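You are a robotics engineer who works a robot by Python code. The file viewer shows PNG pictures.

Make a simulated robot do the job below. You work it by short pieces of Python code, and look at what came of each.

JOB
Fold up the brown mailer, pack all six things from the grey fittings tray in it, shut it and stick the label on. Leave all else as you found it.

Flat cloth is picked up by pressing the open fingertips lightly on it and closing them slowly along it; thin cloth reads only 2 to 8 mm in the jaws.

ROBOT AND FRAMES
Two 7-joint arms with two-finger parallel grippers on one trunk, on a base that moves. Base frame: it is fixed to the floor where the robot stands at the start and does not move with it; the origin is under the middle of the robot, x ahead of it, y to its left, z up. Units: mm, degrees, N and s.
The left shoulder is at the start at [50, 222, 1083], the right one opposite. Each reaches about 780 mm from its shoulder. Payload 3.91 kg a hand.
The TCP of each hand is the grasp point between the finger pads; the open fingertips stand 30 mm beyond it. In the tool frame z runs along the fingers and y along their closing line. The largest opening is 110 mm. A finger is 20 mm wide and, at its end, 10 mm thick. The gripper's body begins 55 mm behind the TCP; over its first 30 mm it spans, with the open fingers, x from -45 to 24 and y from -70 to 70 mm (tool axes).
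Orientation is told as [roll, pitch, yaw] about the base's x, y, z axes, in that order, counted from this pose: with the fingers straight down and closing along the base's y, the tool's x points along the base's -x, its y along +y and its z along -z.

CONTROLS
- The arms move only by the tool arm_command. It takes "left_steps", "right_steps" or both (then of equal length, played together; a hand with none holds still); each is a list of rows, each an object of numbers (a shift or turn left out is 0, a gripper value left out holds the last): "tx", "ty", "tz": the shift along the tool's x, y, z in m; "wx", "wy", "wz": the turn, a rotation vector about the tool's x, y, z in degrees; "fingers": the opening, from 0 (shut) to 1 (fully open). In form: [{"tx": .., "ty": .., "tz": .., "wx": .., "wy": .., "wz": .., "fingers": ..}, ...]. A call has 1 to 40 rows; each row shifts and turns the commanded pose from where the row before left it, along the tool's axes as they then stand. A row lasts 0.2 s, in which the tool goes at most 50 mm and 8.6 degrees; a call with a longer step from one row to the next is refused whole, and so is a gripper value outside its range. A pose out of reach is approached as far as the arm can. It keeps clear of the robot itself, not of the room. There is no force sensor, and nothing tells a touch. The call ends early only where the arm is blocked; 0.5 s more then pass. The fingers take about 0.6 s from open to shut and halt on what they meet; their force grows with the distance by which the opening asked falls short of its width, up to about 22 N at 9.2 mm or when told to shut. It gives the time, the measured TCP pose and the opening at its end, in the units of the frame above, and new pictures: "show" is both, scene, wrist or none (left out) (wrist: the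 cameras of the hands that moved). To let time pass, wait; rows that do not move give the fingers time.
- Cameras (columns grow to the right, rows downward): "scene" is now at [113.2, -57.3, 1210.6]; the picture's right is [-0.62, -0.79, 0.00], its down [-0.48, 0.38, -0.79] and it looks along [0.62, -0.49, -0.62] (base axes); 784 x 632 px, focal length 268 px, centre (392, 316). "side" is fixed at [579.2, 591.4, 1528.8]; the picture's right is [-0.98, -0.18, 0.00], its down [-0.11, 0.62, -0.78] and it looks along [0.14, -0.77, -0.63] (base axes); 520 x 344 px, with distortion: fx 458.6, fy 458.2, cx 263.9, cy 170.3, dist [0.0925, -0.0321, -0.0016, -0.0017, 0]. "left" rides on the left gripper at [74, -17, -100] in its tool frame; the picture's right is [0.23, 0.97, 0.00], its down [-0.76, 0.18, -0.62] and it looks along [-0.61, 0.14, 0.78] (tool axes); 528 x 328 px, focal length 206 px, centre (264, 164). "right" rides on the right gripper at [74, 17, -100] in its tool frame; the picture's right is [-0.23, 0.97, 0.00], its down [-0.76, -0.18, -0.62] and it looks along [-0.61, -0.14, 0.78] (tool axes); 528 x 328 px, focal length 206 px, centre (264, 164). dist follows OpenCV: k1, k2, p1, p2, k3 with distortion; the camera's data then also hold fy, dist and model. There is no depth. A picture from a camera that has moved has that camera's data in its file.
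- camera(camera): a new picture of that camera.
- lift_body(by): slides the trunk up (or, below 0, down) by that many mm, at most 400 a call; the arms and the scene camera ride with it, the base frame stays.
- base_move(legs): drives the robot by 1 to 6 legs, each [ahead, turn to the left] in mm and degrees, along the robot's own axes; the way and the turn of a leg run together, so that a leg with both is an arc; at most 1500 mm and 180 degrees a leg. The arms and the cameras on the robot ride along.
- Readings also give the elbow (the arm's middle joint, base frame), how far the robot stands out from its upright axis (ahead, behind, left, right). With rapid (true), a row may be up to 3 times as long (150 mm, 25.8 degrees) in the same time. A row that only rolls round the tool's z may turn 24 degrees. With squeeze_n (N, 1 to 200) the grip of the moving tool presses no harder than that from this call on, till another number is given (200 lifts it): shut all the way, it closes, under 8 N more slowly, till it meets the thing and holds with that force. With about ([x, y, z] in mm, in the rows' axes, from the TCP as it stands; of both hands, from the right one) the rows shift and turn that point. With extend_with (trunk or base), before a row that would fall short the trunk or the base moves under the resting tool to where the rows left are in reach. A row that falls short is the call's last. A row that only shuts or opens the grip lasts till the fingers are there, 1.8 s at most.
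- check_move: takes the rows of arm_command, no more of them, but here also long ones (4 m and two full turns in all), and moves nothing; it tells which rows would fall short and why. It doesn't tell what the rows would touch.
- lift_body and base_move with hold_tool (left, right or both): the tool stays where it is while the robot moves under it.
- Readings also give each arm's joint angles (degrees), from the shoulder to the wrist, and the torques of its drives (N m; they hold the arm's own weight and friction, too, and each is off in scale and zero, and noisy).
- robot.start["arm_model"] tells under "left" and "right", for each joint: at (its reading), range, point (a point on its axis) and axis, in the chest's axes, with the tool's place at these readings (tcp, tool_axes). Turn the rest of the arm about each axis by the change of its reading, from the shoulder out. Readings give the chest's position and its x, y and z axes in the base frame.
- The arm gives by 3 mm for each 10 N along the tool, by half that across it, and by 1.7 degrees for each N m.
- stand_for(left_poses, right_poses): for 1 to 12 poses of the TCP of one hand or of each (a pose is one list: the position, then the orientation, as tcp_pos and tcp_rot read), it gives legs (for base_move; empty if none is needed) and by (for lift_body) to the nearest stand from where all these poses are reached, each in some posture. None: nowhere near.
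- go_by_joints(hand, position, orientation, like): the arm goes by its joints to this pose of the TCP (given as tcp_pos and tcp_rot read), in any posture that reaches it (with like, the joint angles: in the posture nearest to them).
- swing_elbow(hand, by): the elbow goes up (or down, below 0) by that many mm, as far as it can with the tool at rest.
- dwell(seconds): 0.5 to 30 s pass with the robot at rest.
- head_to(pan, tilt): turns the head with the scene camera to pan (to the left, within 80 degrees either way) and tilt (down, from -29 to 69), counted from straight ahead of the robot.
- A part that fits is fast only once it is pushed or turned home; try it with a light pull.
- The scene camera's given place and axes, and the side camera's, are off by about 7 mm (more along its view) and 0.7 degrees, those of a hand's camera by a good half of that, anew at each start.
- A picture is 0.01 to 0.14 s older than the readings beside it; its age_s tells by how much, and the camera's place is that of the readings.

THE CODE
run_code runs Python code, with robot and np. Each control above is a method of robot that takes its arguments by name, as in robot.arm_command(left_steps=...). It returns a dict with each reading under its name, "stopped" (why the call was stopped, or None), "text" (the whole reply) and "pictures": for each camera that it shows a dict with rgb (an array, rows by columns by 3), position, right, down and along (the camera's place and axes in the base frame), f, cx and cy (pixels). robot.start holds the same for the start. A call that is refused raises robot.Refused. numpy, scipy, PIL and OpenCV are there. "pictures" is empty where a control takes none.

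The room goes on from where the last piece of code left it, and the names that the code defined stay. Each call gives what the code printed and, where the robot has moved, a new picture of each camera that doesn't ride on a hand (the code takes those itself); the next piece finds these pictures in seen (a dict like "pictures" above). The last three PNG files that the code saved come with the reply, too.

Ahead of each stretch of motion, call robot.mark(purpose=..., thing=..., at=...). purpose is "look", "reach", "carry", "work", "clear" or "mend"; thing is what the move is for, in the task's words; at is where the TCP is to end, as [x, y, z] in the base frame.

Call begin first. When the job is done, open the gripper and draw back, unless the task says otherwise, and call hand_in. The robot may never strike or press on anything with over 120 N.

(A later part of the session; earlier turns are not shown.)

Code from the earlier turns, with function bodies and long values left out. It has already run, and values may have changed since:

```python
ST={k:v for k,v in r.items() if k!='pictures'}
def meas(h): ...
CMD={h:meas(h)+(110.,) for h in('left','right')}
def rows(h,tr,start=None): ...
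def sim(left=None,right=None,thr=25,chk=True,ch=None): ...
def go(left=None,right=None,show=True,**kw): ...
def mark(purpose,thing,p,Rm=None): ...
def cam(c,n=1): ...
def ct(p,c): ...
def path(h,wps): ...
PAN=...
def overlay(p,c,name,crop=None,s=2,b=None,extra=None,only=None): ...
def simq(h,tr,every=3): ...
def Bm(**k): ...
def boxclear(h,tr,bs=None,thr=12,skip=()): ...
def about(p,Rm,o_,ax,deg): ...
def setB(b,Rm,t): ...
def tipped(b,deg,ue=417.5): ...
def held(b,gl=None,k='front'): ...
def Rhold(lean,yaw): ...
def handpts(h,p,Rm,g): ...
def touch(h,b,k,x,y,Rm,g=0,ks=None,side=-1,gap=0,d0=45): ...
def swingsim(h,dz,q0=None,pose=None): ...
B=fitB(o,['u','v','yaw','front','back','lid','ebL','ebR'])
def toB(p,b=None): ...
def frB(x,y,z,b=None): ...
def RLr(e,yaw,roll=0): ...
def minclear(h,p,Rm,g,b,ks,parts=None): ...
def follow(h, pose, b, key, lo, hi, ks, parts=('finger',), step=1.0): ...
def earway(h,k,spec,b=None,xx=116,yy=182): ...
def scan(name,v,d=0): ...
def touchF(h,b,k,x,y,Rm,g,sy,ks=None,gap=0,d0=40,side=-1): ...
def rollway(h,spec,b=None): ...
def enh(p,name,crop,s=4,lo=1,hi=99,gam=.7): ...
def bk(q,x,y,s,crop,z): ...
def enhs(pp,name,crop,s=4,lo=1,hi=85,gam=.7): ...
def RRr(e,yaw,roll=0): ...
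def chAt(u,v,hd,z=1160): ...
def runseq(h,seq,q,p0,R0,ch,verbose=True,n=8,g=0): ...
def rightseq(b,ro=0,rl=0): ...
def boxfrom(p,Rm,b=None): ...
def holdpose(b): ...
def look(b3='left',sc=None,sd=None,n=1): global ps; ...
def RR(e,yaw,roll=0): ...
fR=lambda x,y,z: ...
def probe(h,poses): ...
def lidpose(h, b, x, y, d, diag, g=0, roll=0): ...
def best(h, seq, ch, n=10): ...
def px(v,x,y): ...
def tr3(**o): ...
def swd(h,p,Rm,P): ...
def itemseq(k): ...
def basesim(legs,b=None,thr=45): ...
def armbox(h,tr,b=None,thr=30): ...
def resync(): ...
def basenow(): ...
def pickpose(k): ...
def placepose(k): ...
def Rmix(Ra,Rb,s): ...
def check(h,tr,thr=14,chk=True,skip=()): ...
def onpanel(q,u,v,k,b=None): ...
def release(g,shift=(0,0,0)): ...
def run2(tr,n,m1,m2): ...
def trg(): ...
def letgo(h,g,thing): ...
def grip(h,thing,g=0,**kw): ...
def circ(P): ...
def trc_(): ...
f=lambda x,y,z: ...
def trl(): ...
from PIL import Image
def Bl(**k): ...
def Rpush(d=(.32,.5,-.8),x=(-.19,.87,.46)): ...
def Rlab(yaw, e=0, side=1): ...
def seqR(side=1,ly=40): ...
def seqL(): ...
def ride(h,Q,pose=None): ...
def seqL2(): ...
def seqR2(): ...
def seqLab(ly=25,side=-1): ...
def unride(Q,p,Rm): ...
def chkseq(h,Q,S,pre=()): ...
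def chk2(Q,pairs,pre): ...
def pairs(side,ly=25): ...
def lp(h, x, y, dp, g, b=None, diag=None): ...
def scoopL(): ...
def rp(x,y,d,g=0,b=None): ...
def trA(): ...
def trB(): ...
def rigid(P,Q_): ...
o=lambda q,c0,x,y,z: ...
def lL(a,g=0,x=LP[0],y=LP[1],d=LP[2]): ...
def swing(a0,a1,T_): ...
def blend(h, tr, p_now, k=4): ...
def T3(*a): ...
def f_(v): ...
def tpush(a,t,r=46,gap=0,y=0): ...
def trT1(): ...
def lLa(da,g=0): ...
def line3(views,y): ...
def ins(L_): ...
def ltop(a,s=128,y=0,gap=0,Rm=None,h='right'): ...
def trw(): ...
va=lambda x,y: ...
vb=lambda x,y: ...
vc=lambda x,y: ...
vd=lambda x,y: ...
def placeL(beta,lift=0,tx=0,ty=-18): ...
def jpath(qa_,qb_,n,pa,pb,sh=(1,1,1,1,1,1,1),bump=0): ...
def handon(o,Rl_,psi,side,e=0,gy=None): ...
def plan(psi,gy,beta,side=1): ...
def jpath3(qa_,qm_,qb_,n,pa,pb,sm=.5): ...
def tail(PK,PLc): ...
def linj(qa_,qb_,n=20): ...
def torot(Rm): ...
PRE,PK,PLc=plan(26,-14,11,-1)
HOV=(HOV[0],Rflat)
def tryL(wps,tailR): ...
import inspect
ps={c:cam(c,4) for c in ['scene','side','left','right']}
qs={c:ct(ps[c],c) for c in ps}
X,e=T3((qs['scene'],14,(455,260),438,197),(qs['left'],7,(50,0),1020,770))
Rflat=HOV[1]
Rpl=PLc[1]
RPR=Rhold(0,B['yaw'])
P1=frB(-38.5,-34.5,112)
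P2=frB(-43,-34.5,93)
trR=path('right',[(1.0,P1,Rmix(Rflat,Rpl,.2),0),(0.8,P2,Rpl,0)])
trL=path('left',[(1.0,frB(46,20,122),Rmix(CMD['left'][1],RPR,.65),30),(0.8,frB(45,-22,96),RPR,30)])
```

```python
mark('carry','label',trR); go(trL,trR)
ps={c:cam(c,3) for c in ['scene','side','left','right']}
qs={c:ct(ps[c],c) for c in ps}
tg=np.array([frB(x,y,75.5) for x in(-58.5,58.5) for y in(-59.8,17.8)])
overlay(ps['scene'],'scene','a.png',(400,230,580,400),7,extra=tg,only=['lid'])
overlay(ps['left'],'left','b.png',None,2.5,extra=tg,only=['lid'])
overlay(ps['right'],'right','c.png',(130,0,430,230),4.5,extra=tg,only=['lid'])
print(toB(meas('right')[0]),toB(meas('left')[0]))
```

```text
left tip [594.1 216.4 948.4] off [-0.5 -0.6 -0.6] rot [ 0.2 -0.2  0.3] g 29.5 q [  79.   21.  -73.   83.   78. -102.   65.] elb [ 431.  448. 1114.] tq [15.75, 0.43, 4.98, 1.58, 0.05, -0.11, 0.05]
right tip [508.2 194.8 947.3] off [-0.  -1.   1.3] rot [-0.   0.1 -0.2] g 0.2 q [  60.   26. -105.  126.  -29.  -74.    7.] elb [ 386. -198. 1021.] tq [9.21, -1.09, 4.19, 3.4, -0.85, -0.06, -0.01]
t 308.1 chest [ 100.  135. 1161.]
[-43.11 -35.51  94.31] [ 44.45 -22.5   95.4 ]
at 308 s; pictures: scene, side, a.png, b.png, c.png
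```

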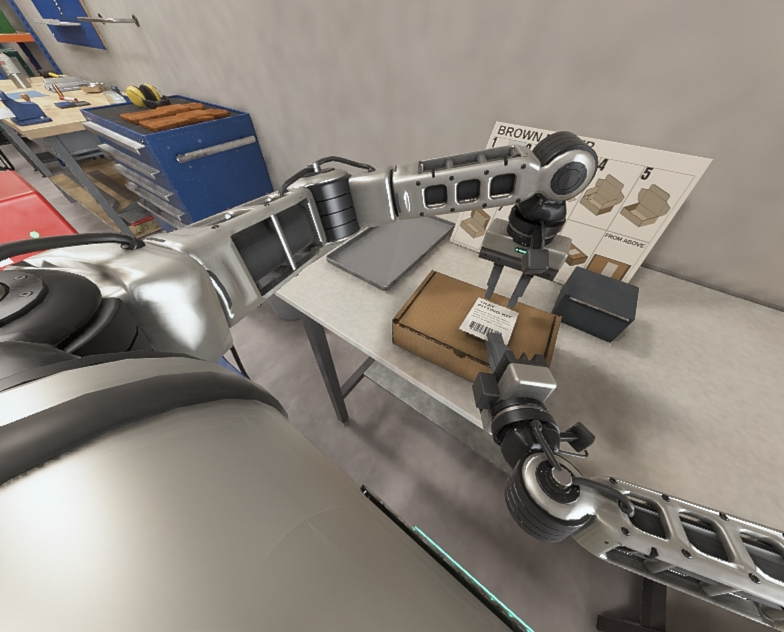

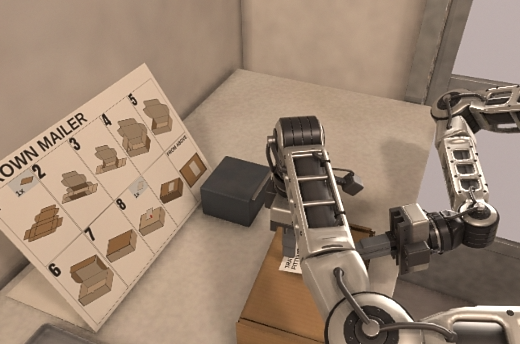

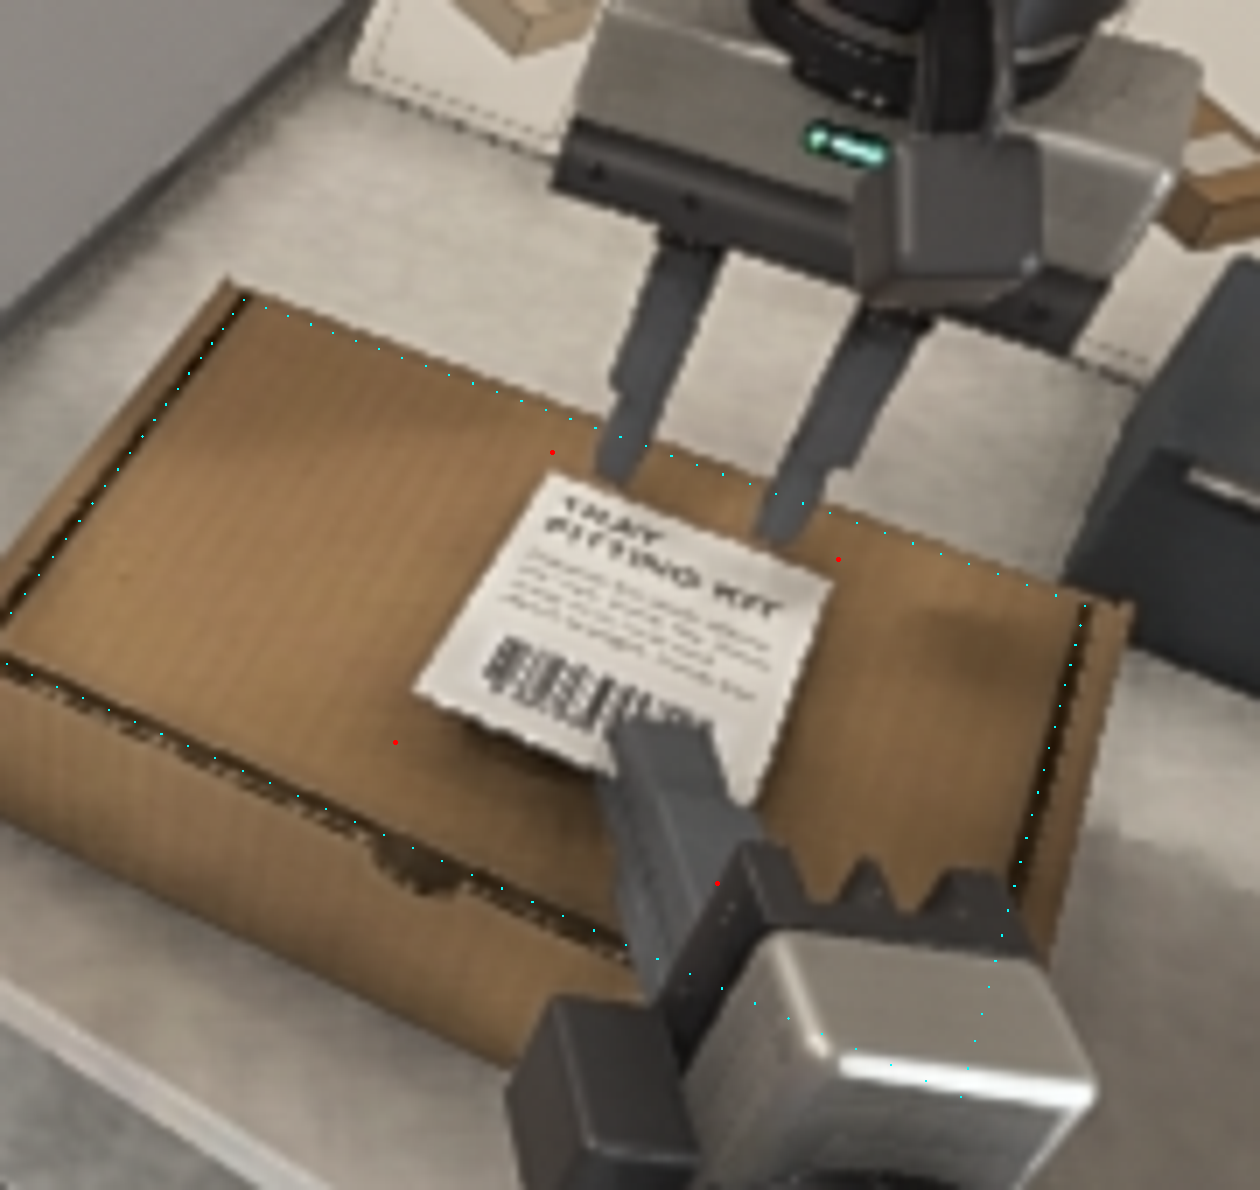

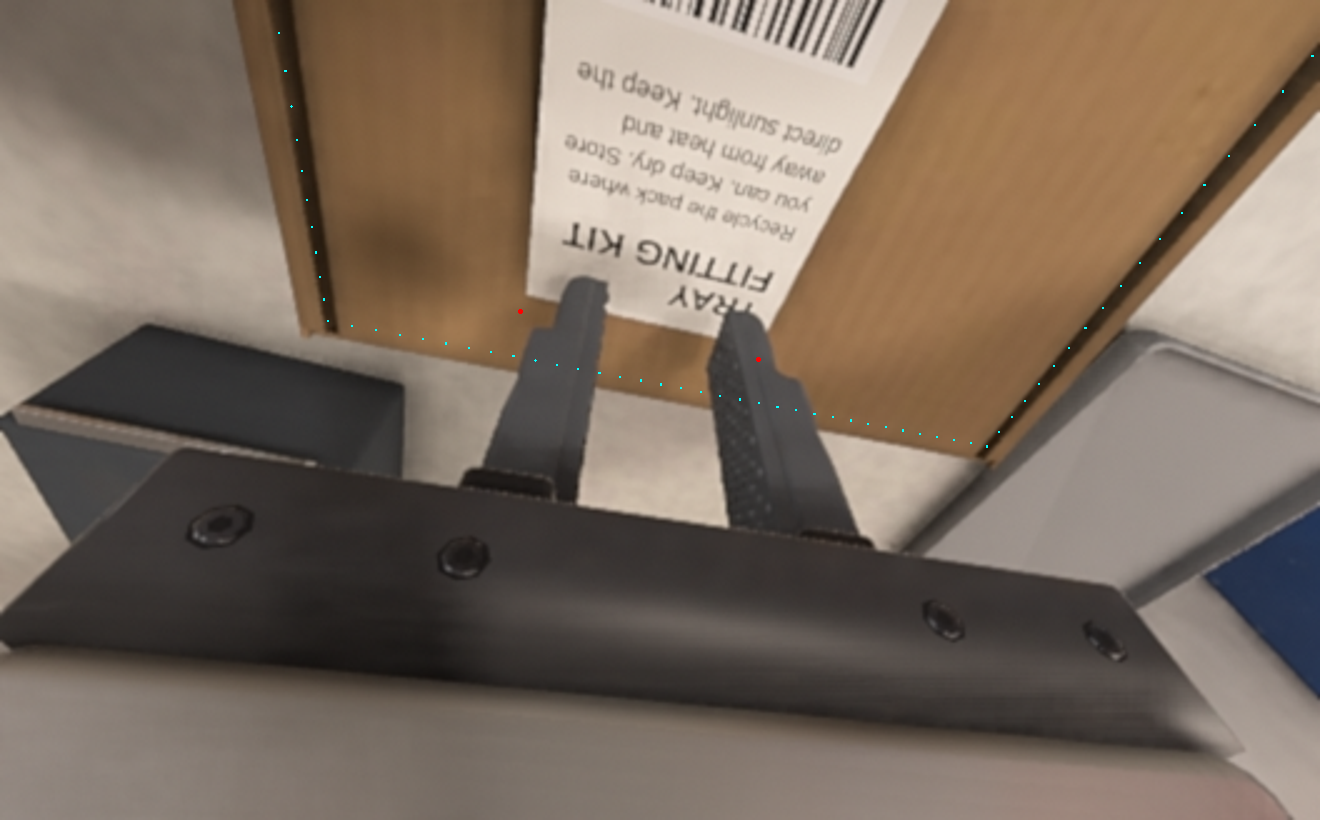

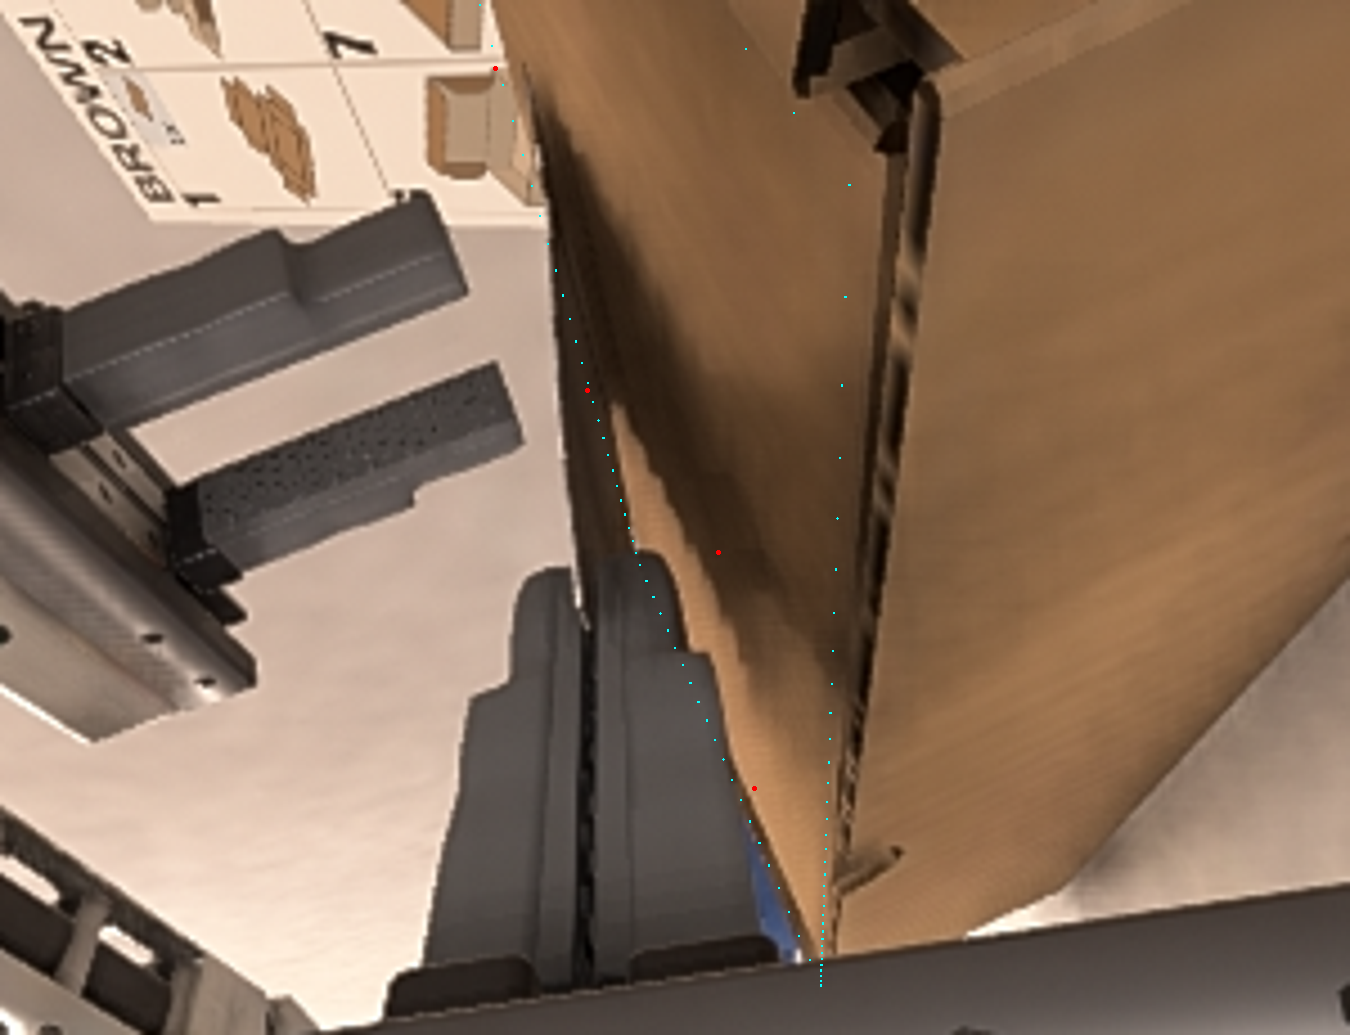

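```python
X,e=T3((qs['scene'],7,(400,230),834,580),(qs['left'],2.5,(0,0),527,295));print(toB(X).round(1),e)
for z in (853+73,853+75.5):
  print(z-853,bk(qs['scene'],548,470,7,(400,230),z),bk(qs['scene'],834,580,7,(400,230),z),bk(qs['left'],527,295,2.5,(0,0),z),bk(qs['left'],708,337,2.5,(0,0),z))
  print(' lid back',bk(qs['left'],340,336,2.5,(0,0),z),bk(qs['left'],975,456,2.5,(0,0),z),bk(qs['scene'],255,292,7,(400,230),z),bk(qs['scene'],1075,598,7,(400,230),z))
  print(' lid front',bk(qs['scene'],10,655,7,(400,230),z),bk(qs['scene'],625,940,7,(400,230),z))
print(bk(qs['scene'],413,688,7,(400,230),853+97))
print(PAN['lid'])
enh(ps['side'],'a.png',(250,225,340,300),12,gam=1)
```

```text
[ 55.2 -60.   70.9] [1.0, 1.0]
73 [54.2 16.9 73. ] [ 53.2 -60.8  73. ] [ 53.9 -58.7  73. ] [55.4 -0.3 73. ]
 lid back [  82.3 -116.2   73. ] [ 82.9 117.9  73. ] [ 82.8 117.9  73. ] [  79.2 -116.3   73. ]
 lid front [-80.3 111.5  73. ] [-82.  -46.2  73. ]
75.5 [51.4 16.6 75.5] [ 50.3 -60.5  75.5] [ 52.6 -58.4  75.5] [54.  -0.9 75.5]
 lid back [  80.4 -114.8   75.5] [ 81.1 115.2  75.5] [ 79.8 116.9  75.5] [  76.2 -115.7   75.5]
 lid front [-82.1 110.6  75.5] [-83.9 -46.1  75.5]
[-59.   17.7  97. ]
('back', (155.5, 0), (0, -1, 0), [(155.5, -119), (155.5, 119), (314, 119), (314, -119)])
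at 308 s; pictures: a.png
```

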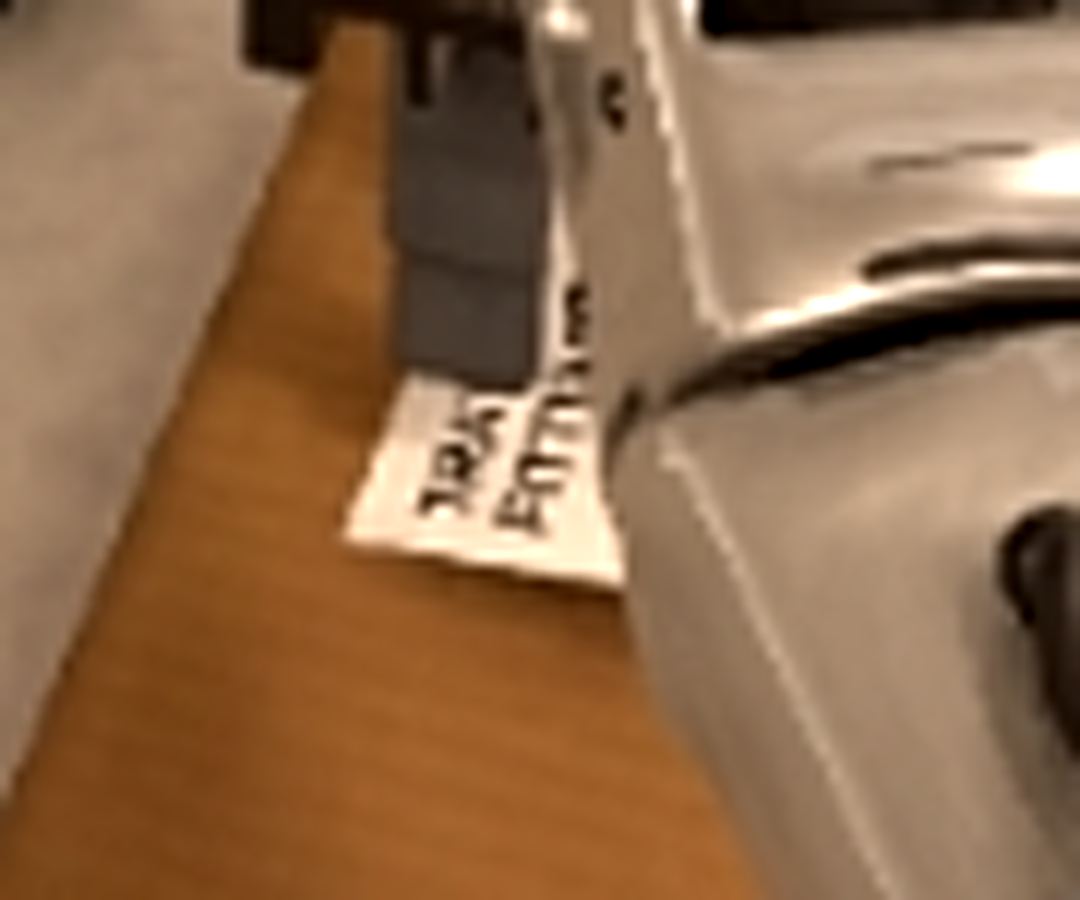

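```python
p,Rm=meas('left')
pts=[p+Rm@np.array([a,b,0]) for a in(-10,10) for b in(-25,-15,15,25)]
q=qs['right'];print('cam',toB(q['position']))
lab=[frB(x,y,z) for x,y in((54,-60),(54,17)) for z in(70,73,76,79)]
overlay(ps['right'],'right','a.png',(200,0,290,130),10,extra=pts+lab,only=[])
overlay(ps['left'],'left','b.png',(190,80,330,170),10,extra=pts,only=[])
```

```text
cam [-126.12 -153.89   91.13]
at 308 s; pictures: a.png, b.png
```

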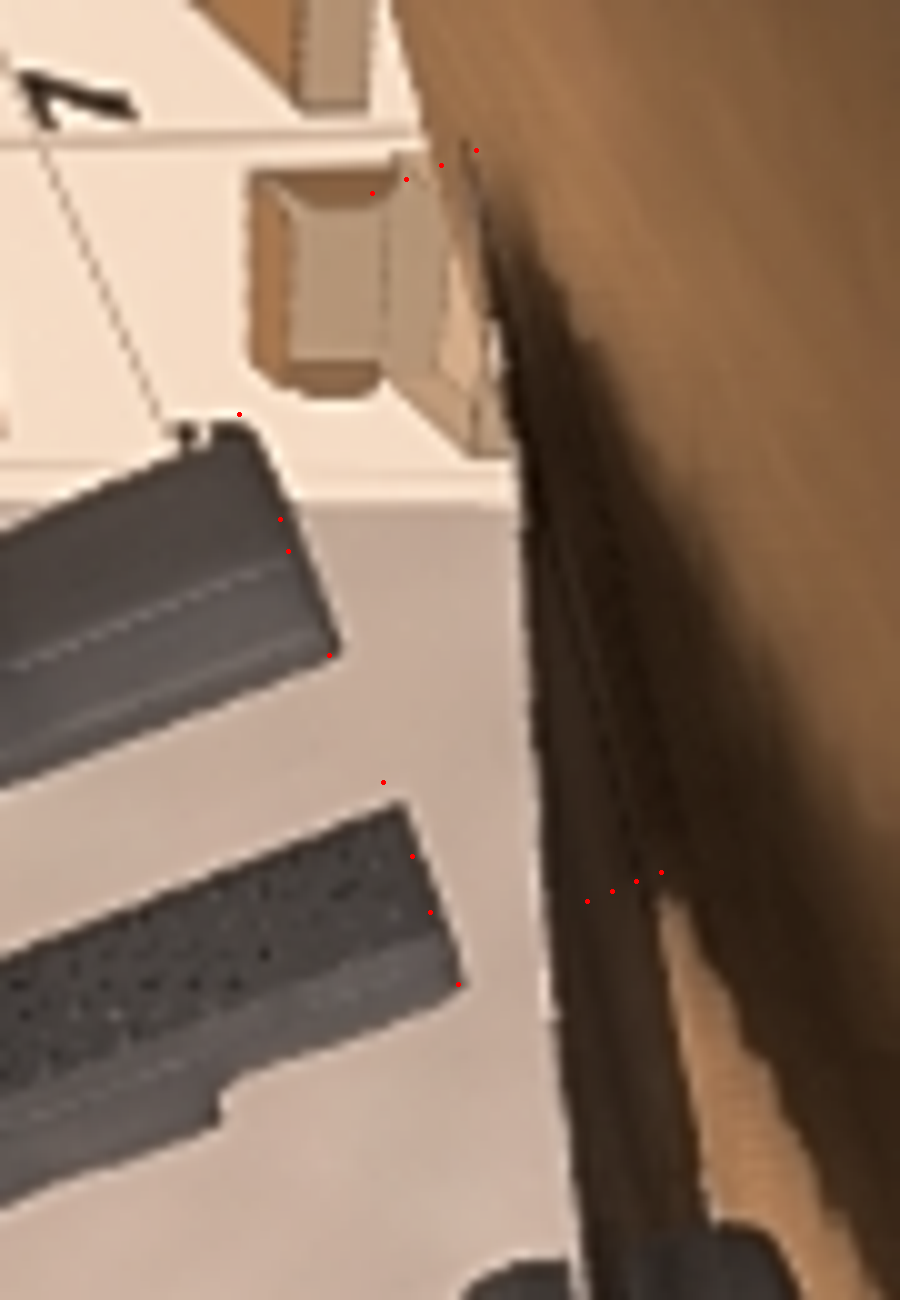

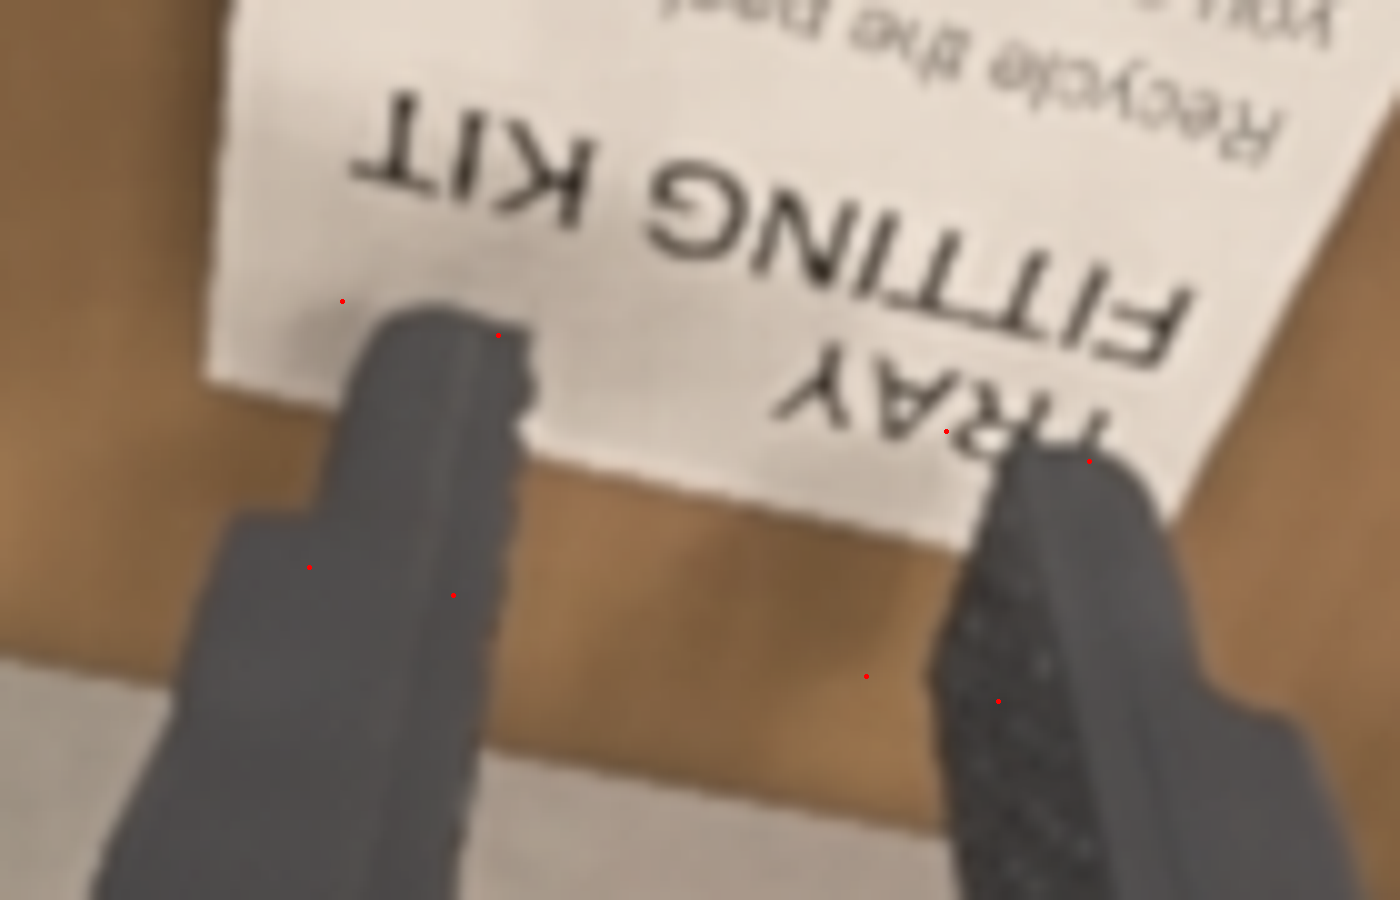

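```python
tq0=np.array(ST['left_joint torques'])
trL=path('left',[(0.6,frB(43.5,-21.5,75),RPR,30),(0.6,frB(43,-21.5,68.6),RPR,30)])
print([toB(t[0]).round(1) for t in trL])
mark('work','label',trL); go(trL,None)
print(np.array(ST['left_joint torques'])-tq0)
ps={c:cam(c,3) for c in ['scene','left','right']}
qs={c:ct(ps[c],c) for c in ps}
p,Rm=meas('left');pts=[p+Rm@np.array([a,b,0]) for a in(-10,10) for b in(-25,-15,15,25)]
overlay(ps['scene'],'scene','a.png',(400,230,580,400),7,extra=tg,only=['lid'])
overlay(ps['left'],'left','b.png',None,2.5,extra=tg,only=['lid'])
overlay(ps['right'],'right','c.png',(130,0,430,230),4.5,extra=pts,only=['lid'])
print(toB(meas('right')[0]),toB(meas('left')[0]))
```

```text
[array([ 44.6, -21.8,  90. ]), array([ 44. , -21.6,  81.3]), array([ 43.5, -21.5,  75. ]), array([ 43.3, -21.5,  71.9]), array([ 43.1, -21.5,  69.5]), array([ 43. , -21.5,  68.6])]
left tip [591.4 216.3 926. ] off [-1.2 -0.9  4.4] rot [ 0.2 -0.3  0.1] g 29.4 q [  77.   22.  -74.   84.   76. -100.   65.] elb [ 427.  452. 1103.] tq [11.7, -0.02, 2.86, 1.42, -0.17, 0.36, 0.07]
right tip [508.5 195.1 947. ] off [ 0.2 -0.8  1. ] rot [-0.1  0.2 -0.3] g 0.2 q [  60.   26. -105.  126.  -29.  -74.    7.] elb [ 386. -198. 1021.] tq [8.58, -1.34, 4.12, 3.8, -0.92, 0.22, -0.01]
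t 309.4 chest [  99.  135. 1161.]
[-4.05 -0.45 -2.12 -0.16 -0.22  0.47  0.02]
[-42.83 -35.31  94.01] [ 41.74 -22.27  73.  ]
at 309 s; pictures: scene, side, a.png, b.png, c.png
```

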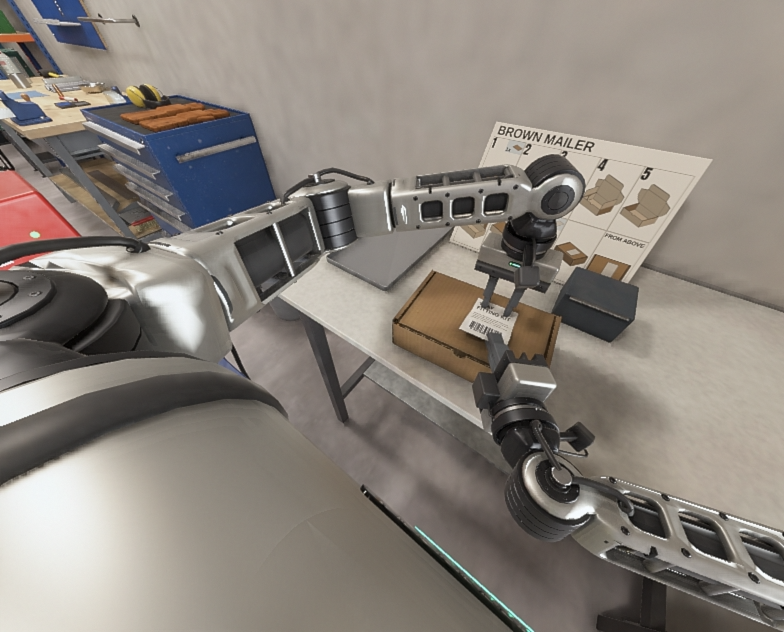

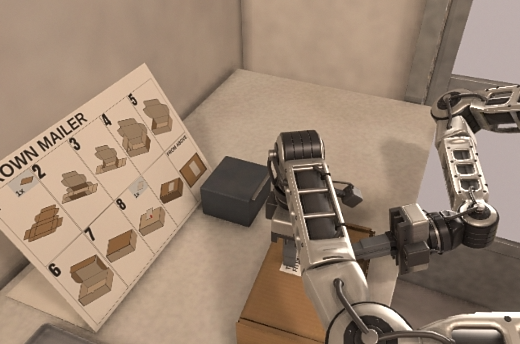

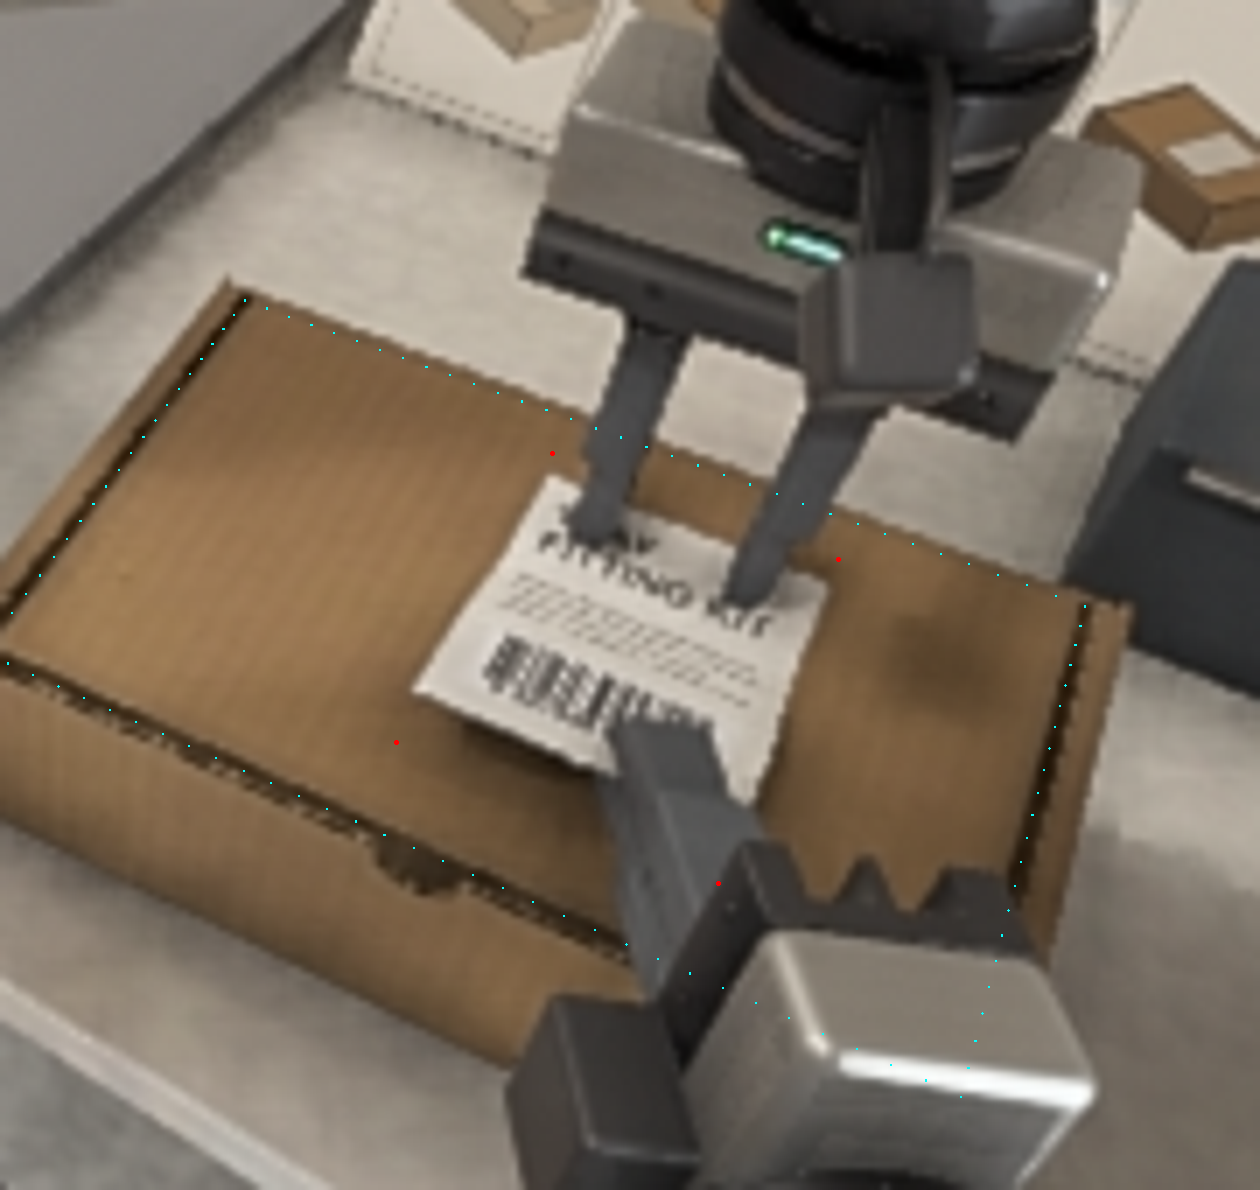

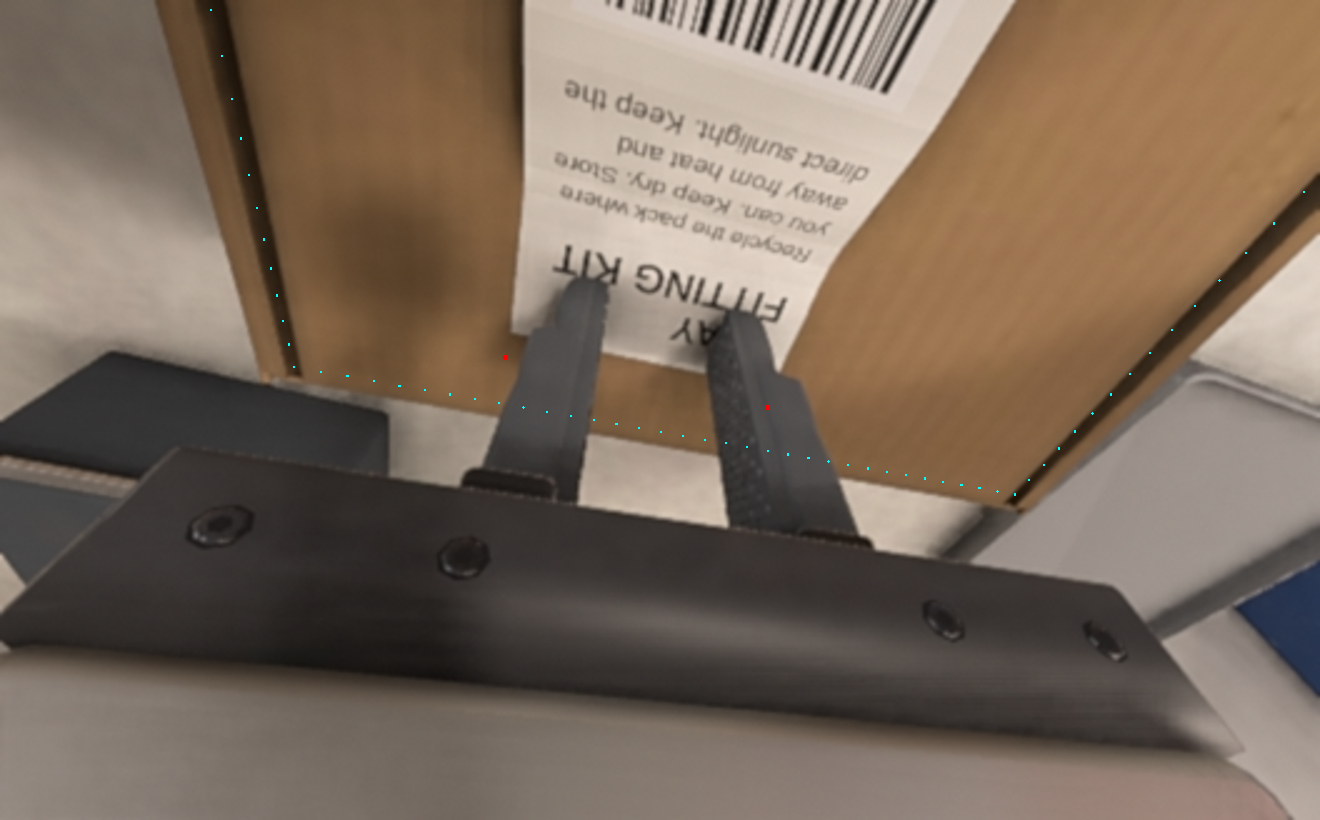

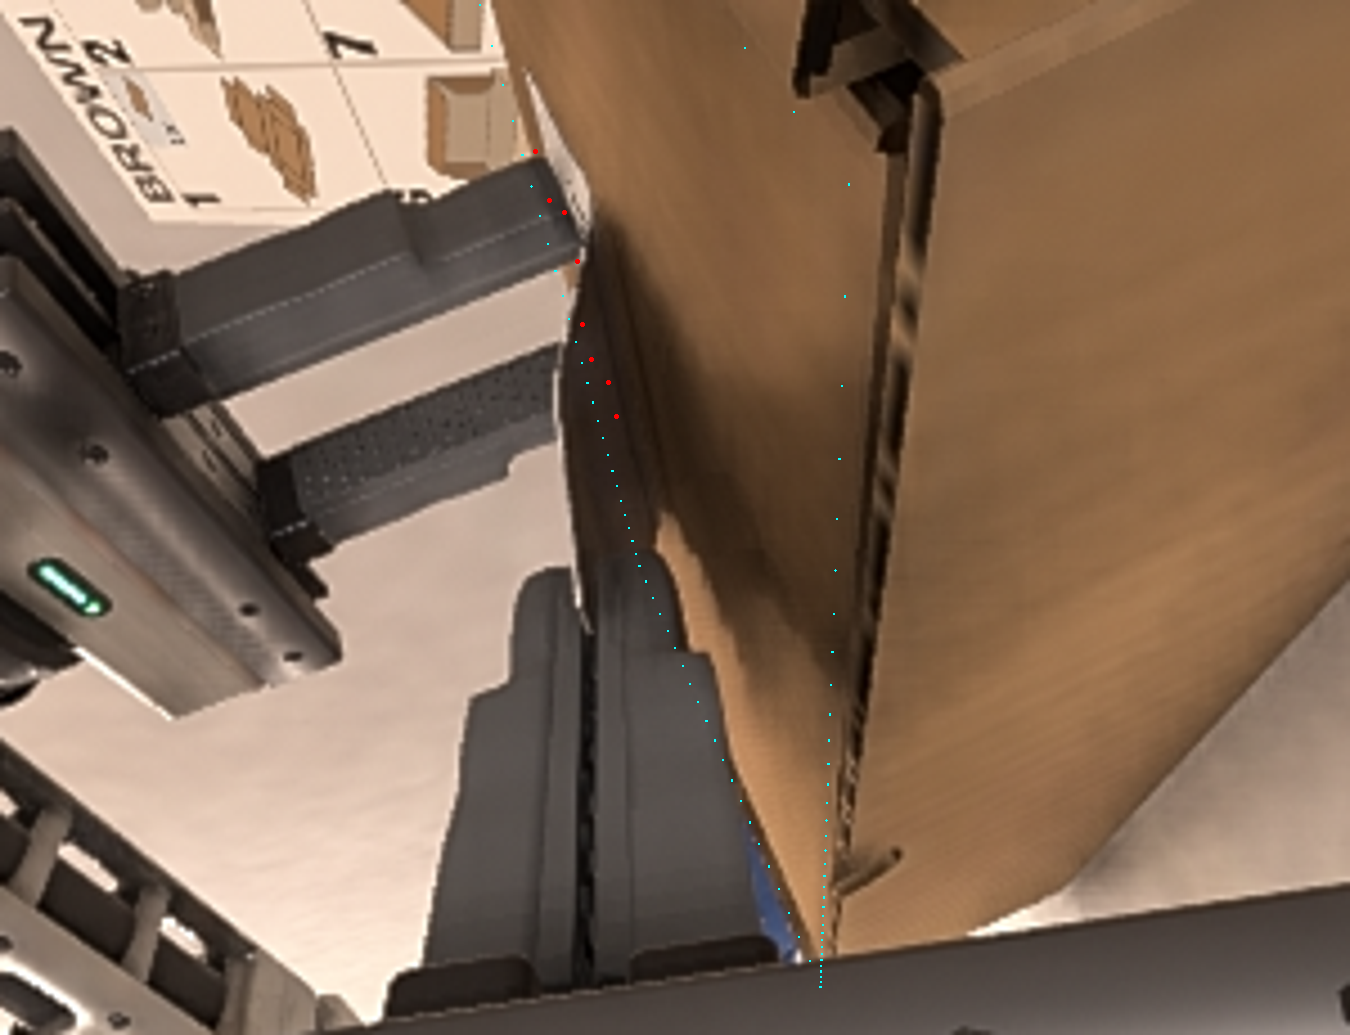

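```python
p0,R0,_=CMD['right']
Rend=Rlab(24,8,-1)
trR=[(p0,R0,8)]
CMD['right']=(p0,R0,8)
trR+=path('right',[(0.6,frB(-72,-55,99),R0,10),(0.5,frB(-88,-105,116),Rmix(R0,Rend,.4),30),(0.9,frB(-92,-235,160),Rend,80)])
CMD['right']=(p0,R0,0)
for t in trR: print(toB(t[0]).round(1),round(t[2]))
sim(None,trR);boxclear('right',trR,B,thr=20)
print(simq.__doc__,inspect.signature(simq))
```

```text
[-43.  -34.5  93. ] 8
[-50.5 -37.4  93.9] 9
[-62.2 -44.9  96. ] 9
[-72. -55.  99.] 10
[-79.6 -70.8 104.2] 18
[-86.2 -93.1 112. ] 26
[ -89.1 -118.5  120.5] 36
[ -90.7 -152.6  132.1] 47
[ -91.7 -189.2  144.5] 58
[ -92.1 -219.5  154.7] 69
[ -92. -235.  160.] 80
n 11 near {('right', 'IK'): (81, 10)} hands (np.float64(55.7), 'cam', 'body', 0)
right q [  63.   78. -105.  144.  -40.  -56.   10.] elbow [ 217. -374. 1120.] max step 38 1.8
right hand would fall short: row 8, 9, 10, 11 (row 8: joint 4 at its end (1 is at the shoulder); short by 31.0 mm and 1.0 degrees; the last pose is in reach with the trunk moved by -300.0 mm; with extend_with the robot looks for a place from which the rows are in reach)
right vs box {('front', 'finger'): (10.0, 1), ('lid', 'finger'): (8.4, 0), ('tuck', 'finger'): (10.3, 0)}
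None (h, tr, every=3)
at 309 s; pictures: scene, side
```

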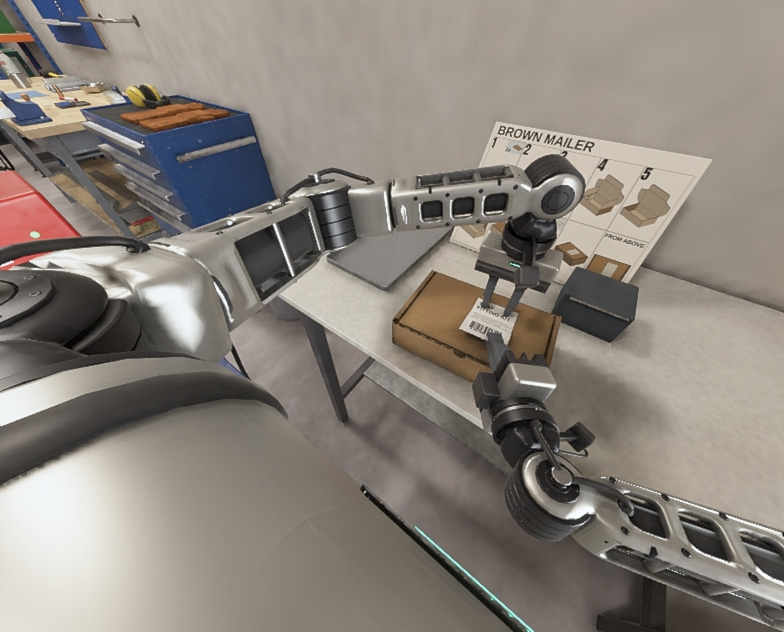

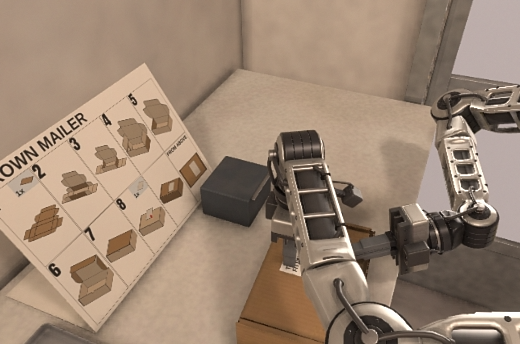

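```python
def mk(yaw,e,end):
    Rend=Rlab(yaw,e,-1)
    CMD['right']=(p0,R0,8)
    tr=[(p0,R0,8)]+path('right',[(0.6,frB(-72,-55,98),R0,10),(0.5,frB(-82,-105,108),Rmix(R0,Rend,.35),24),(0.9,frB(*end),Rend,80)])
    CMD['right']=(p0,R0,0);return tr
for a in[(55,5,(-70,-215,130)),(50,0,(-65,-215,130)),(62,8,(-75,-215,135))]:
    trR=mk(*a);print(a,trR[-1][0].round(0));sim(None,trR);boxclear('right',trR,B,thr=20)
```

```text
(55, 5, (-70, -215, 130)) [499.  14. 983.]
n 11 near {} hands (np.float64(55.7), 'cam', 'body', 0)
right q [  71.   79. -107.  130. -110.  -20.   83.] elbow [ 220. -375. 1130.] max step 33 4.4
every row is in reach
right vs box {('front', 'finger'): (9.9, 1), ('lid', 'finger'): (8.4, 0), ('tuck', 'finger'): (10.3, 1), ('efR', 'finger'): (16.6, 6), ('outR', 'finger'): (12.8, 6), ('topR', 'finger'): (13.9, 6), ('inR', 'finger'): (14.1, 6), ('dR', 'finger'): (17.3, 6)}
(50, 0, (-65, -215, 130)) [504.  14. 983.]
n 11 near {} hands (np.float64(55.7), 'cam', 'body', 0)
right q [  69.   76. -111.  130.  -96.  -29.   67.] elbow [ 231. -371. 1122.] max step 33 3.8
every row is in reach
right vs box {('front', 'finger'): (9.9, 1), ('lid', 'finger'): (8.4, 0), ('tuck', 'finger'): (10.3, 1), ('efR', 'finger'): (16.3, 6), ('outR', 'finger'): (12.5, 6), ('topR', 'finger'): (13.4, 6), ('inR', 'finger'): (13.6, 6), ('dR', 'finger'): (16.7, 6)}
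(62, 8, (-75, -215, 135)) [494.  13. 988.]
n 11 near {} hands (np.float64(55.7), 'cam', 'body', 0)
right q [  83.   79. -116.  127. -141.  -18.  116.] elbow [ 221. -376. 1144.] max step 34 5.6
every row is in reach
right vs box {('front', 'finger'): (9.9, 1), ('lid', 'finger'): (8.4, 0), ('tuck', 'finger'): (10.3, 1), ('efR', 'finger'): (17.1, 6), ('outR', 'finger'): (13.1, 6), ('topR', 'finger'): (14.3, 6), ('inR', 'finger'): (14.6, 6), ('dR', 'finger'): (17.8, 6)}
at 309 s; pictures: scene, side
```

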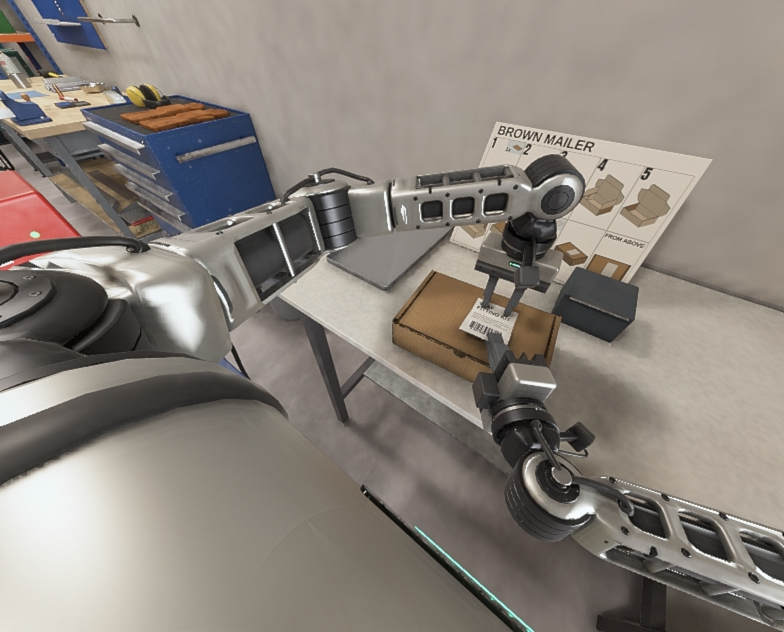

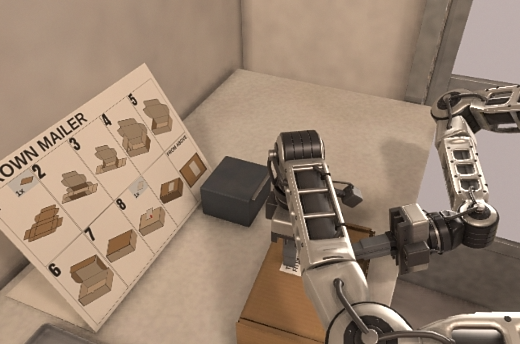

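```python
trR=mk(50,0,(-65,-215,134))
t=robot.check_move(right_steps=rows('right',trR))['text'];print(t)
if 'every row' in t:
    mark('clear','label',trR); go(None,trR[:1],show=False); go(None,trR[1:])
    ps={c:cam(c,3) for c in ['scene','left','right']}
    qs={c:ct(ps[c],c) for c in ps}
    overlay(ps['scene'],'scene','a.png',(400,230,580,400),7,extra=tg,only=['lid'])
    overlay(ps['left'],'left','b.png',None,2.5,extra=tg,only=['lid'])
    overlay(ps['right'],'right','c.png',(130,0,430,230),4.5,only=['lid'])
    print(toB(meas('right')[0]),toB(meas('left')[0]))
```

```text
every row is in reach
left tip [591.4 216.2 925.7] off [-1.1 -1.   4.1] rot [ 0.1 -0.3  0.1] g 29.3 q [ 77.  22. -74.  84.  76. -99.  65.] elb [ 426.  450. 1105.] tq [12.5, -0.16, 3.23, 0.85, -0.03, 0.04, 0.07]
right tip [503.4  13.6 986.8] off [-0.6 -0.5 -0.2] rot [-0.4  0.  -0. ] g 79.4 q [  70.   76. -112.  130.  -96.  -29.   66.] elb [ 231. -370. 1128.] tq [6.47, 2.27, 4.14, 3.12, -0.12, -0.85, 0.0]
t 312.6 chest [  99.  137. 1163.]
[ -65.65 -215.4   133.84] [ 41.76 -22.42  72.7 ]
at 313 s; pictures: scene, side, a.png, b.png, c.png
```

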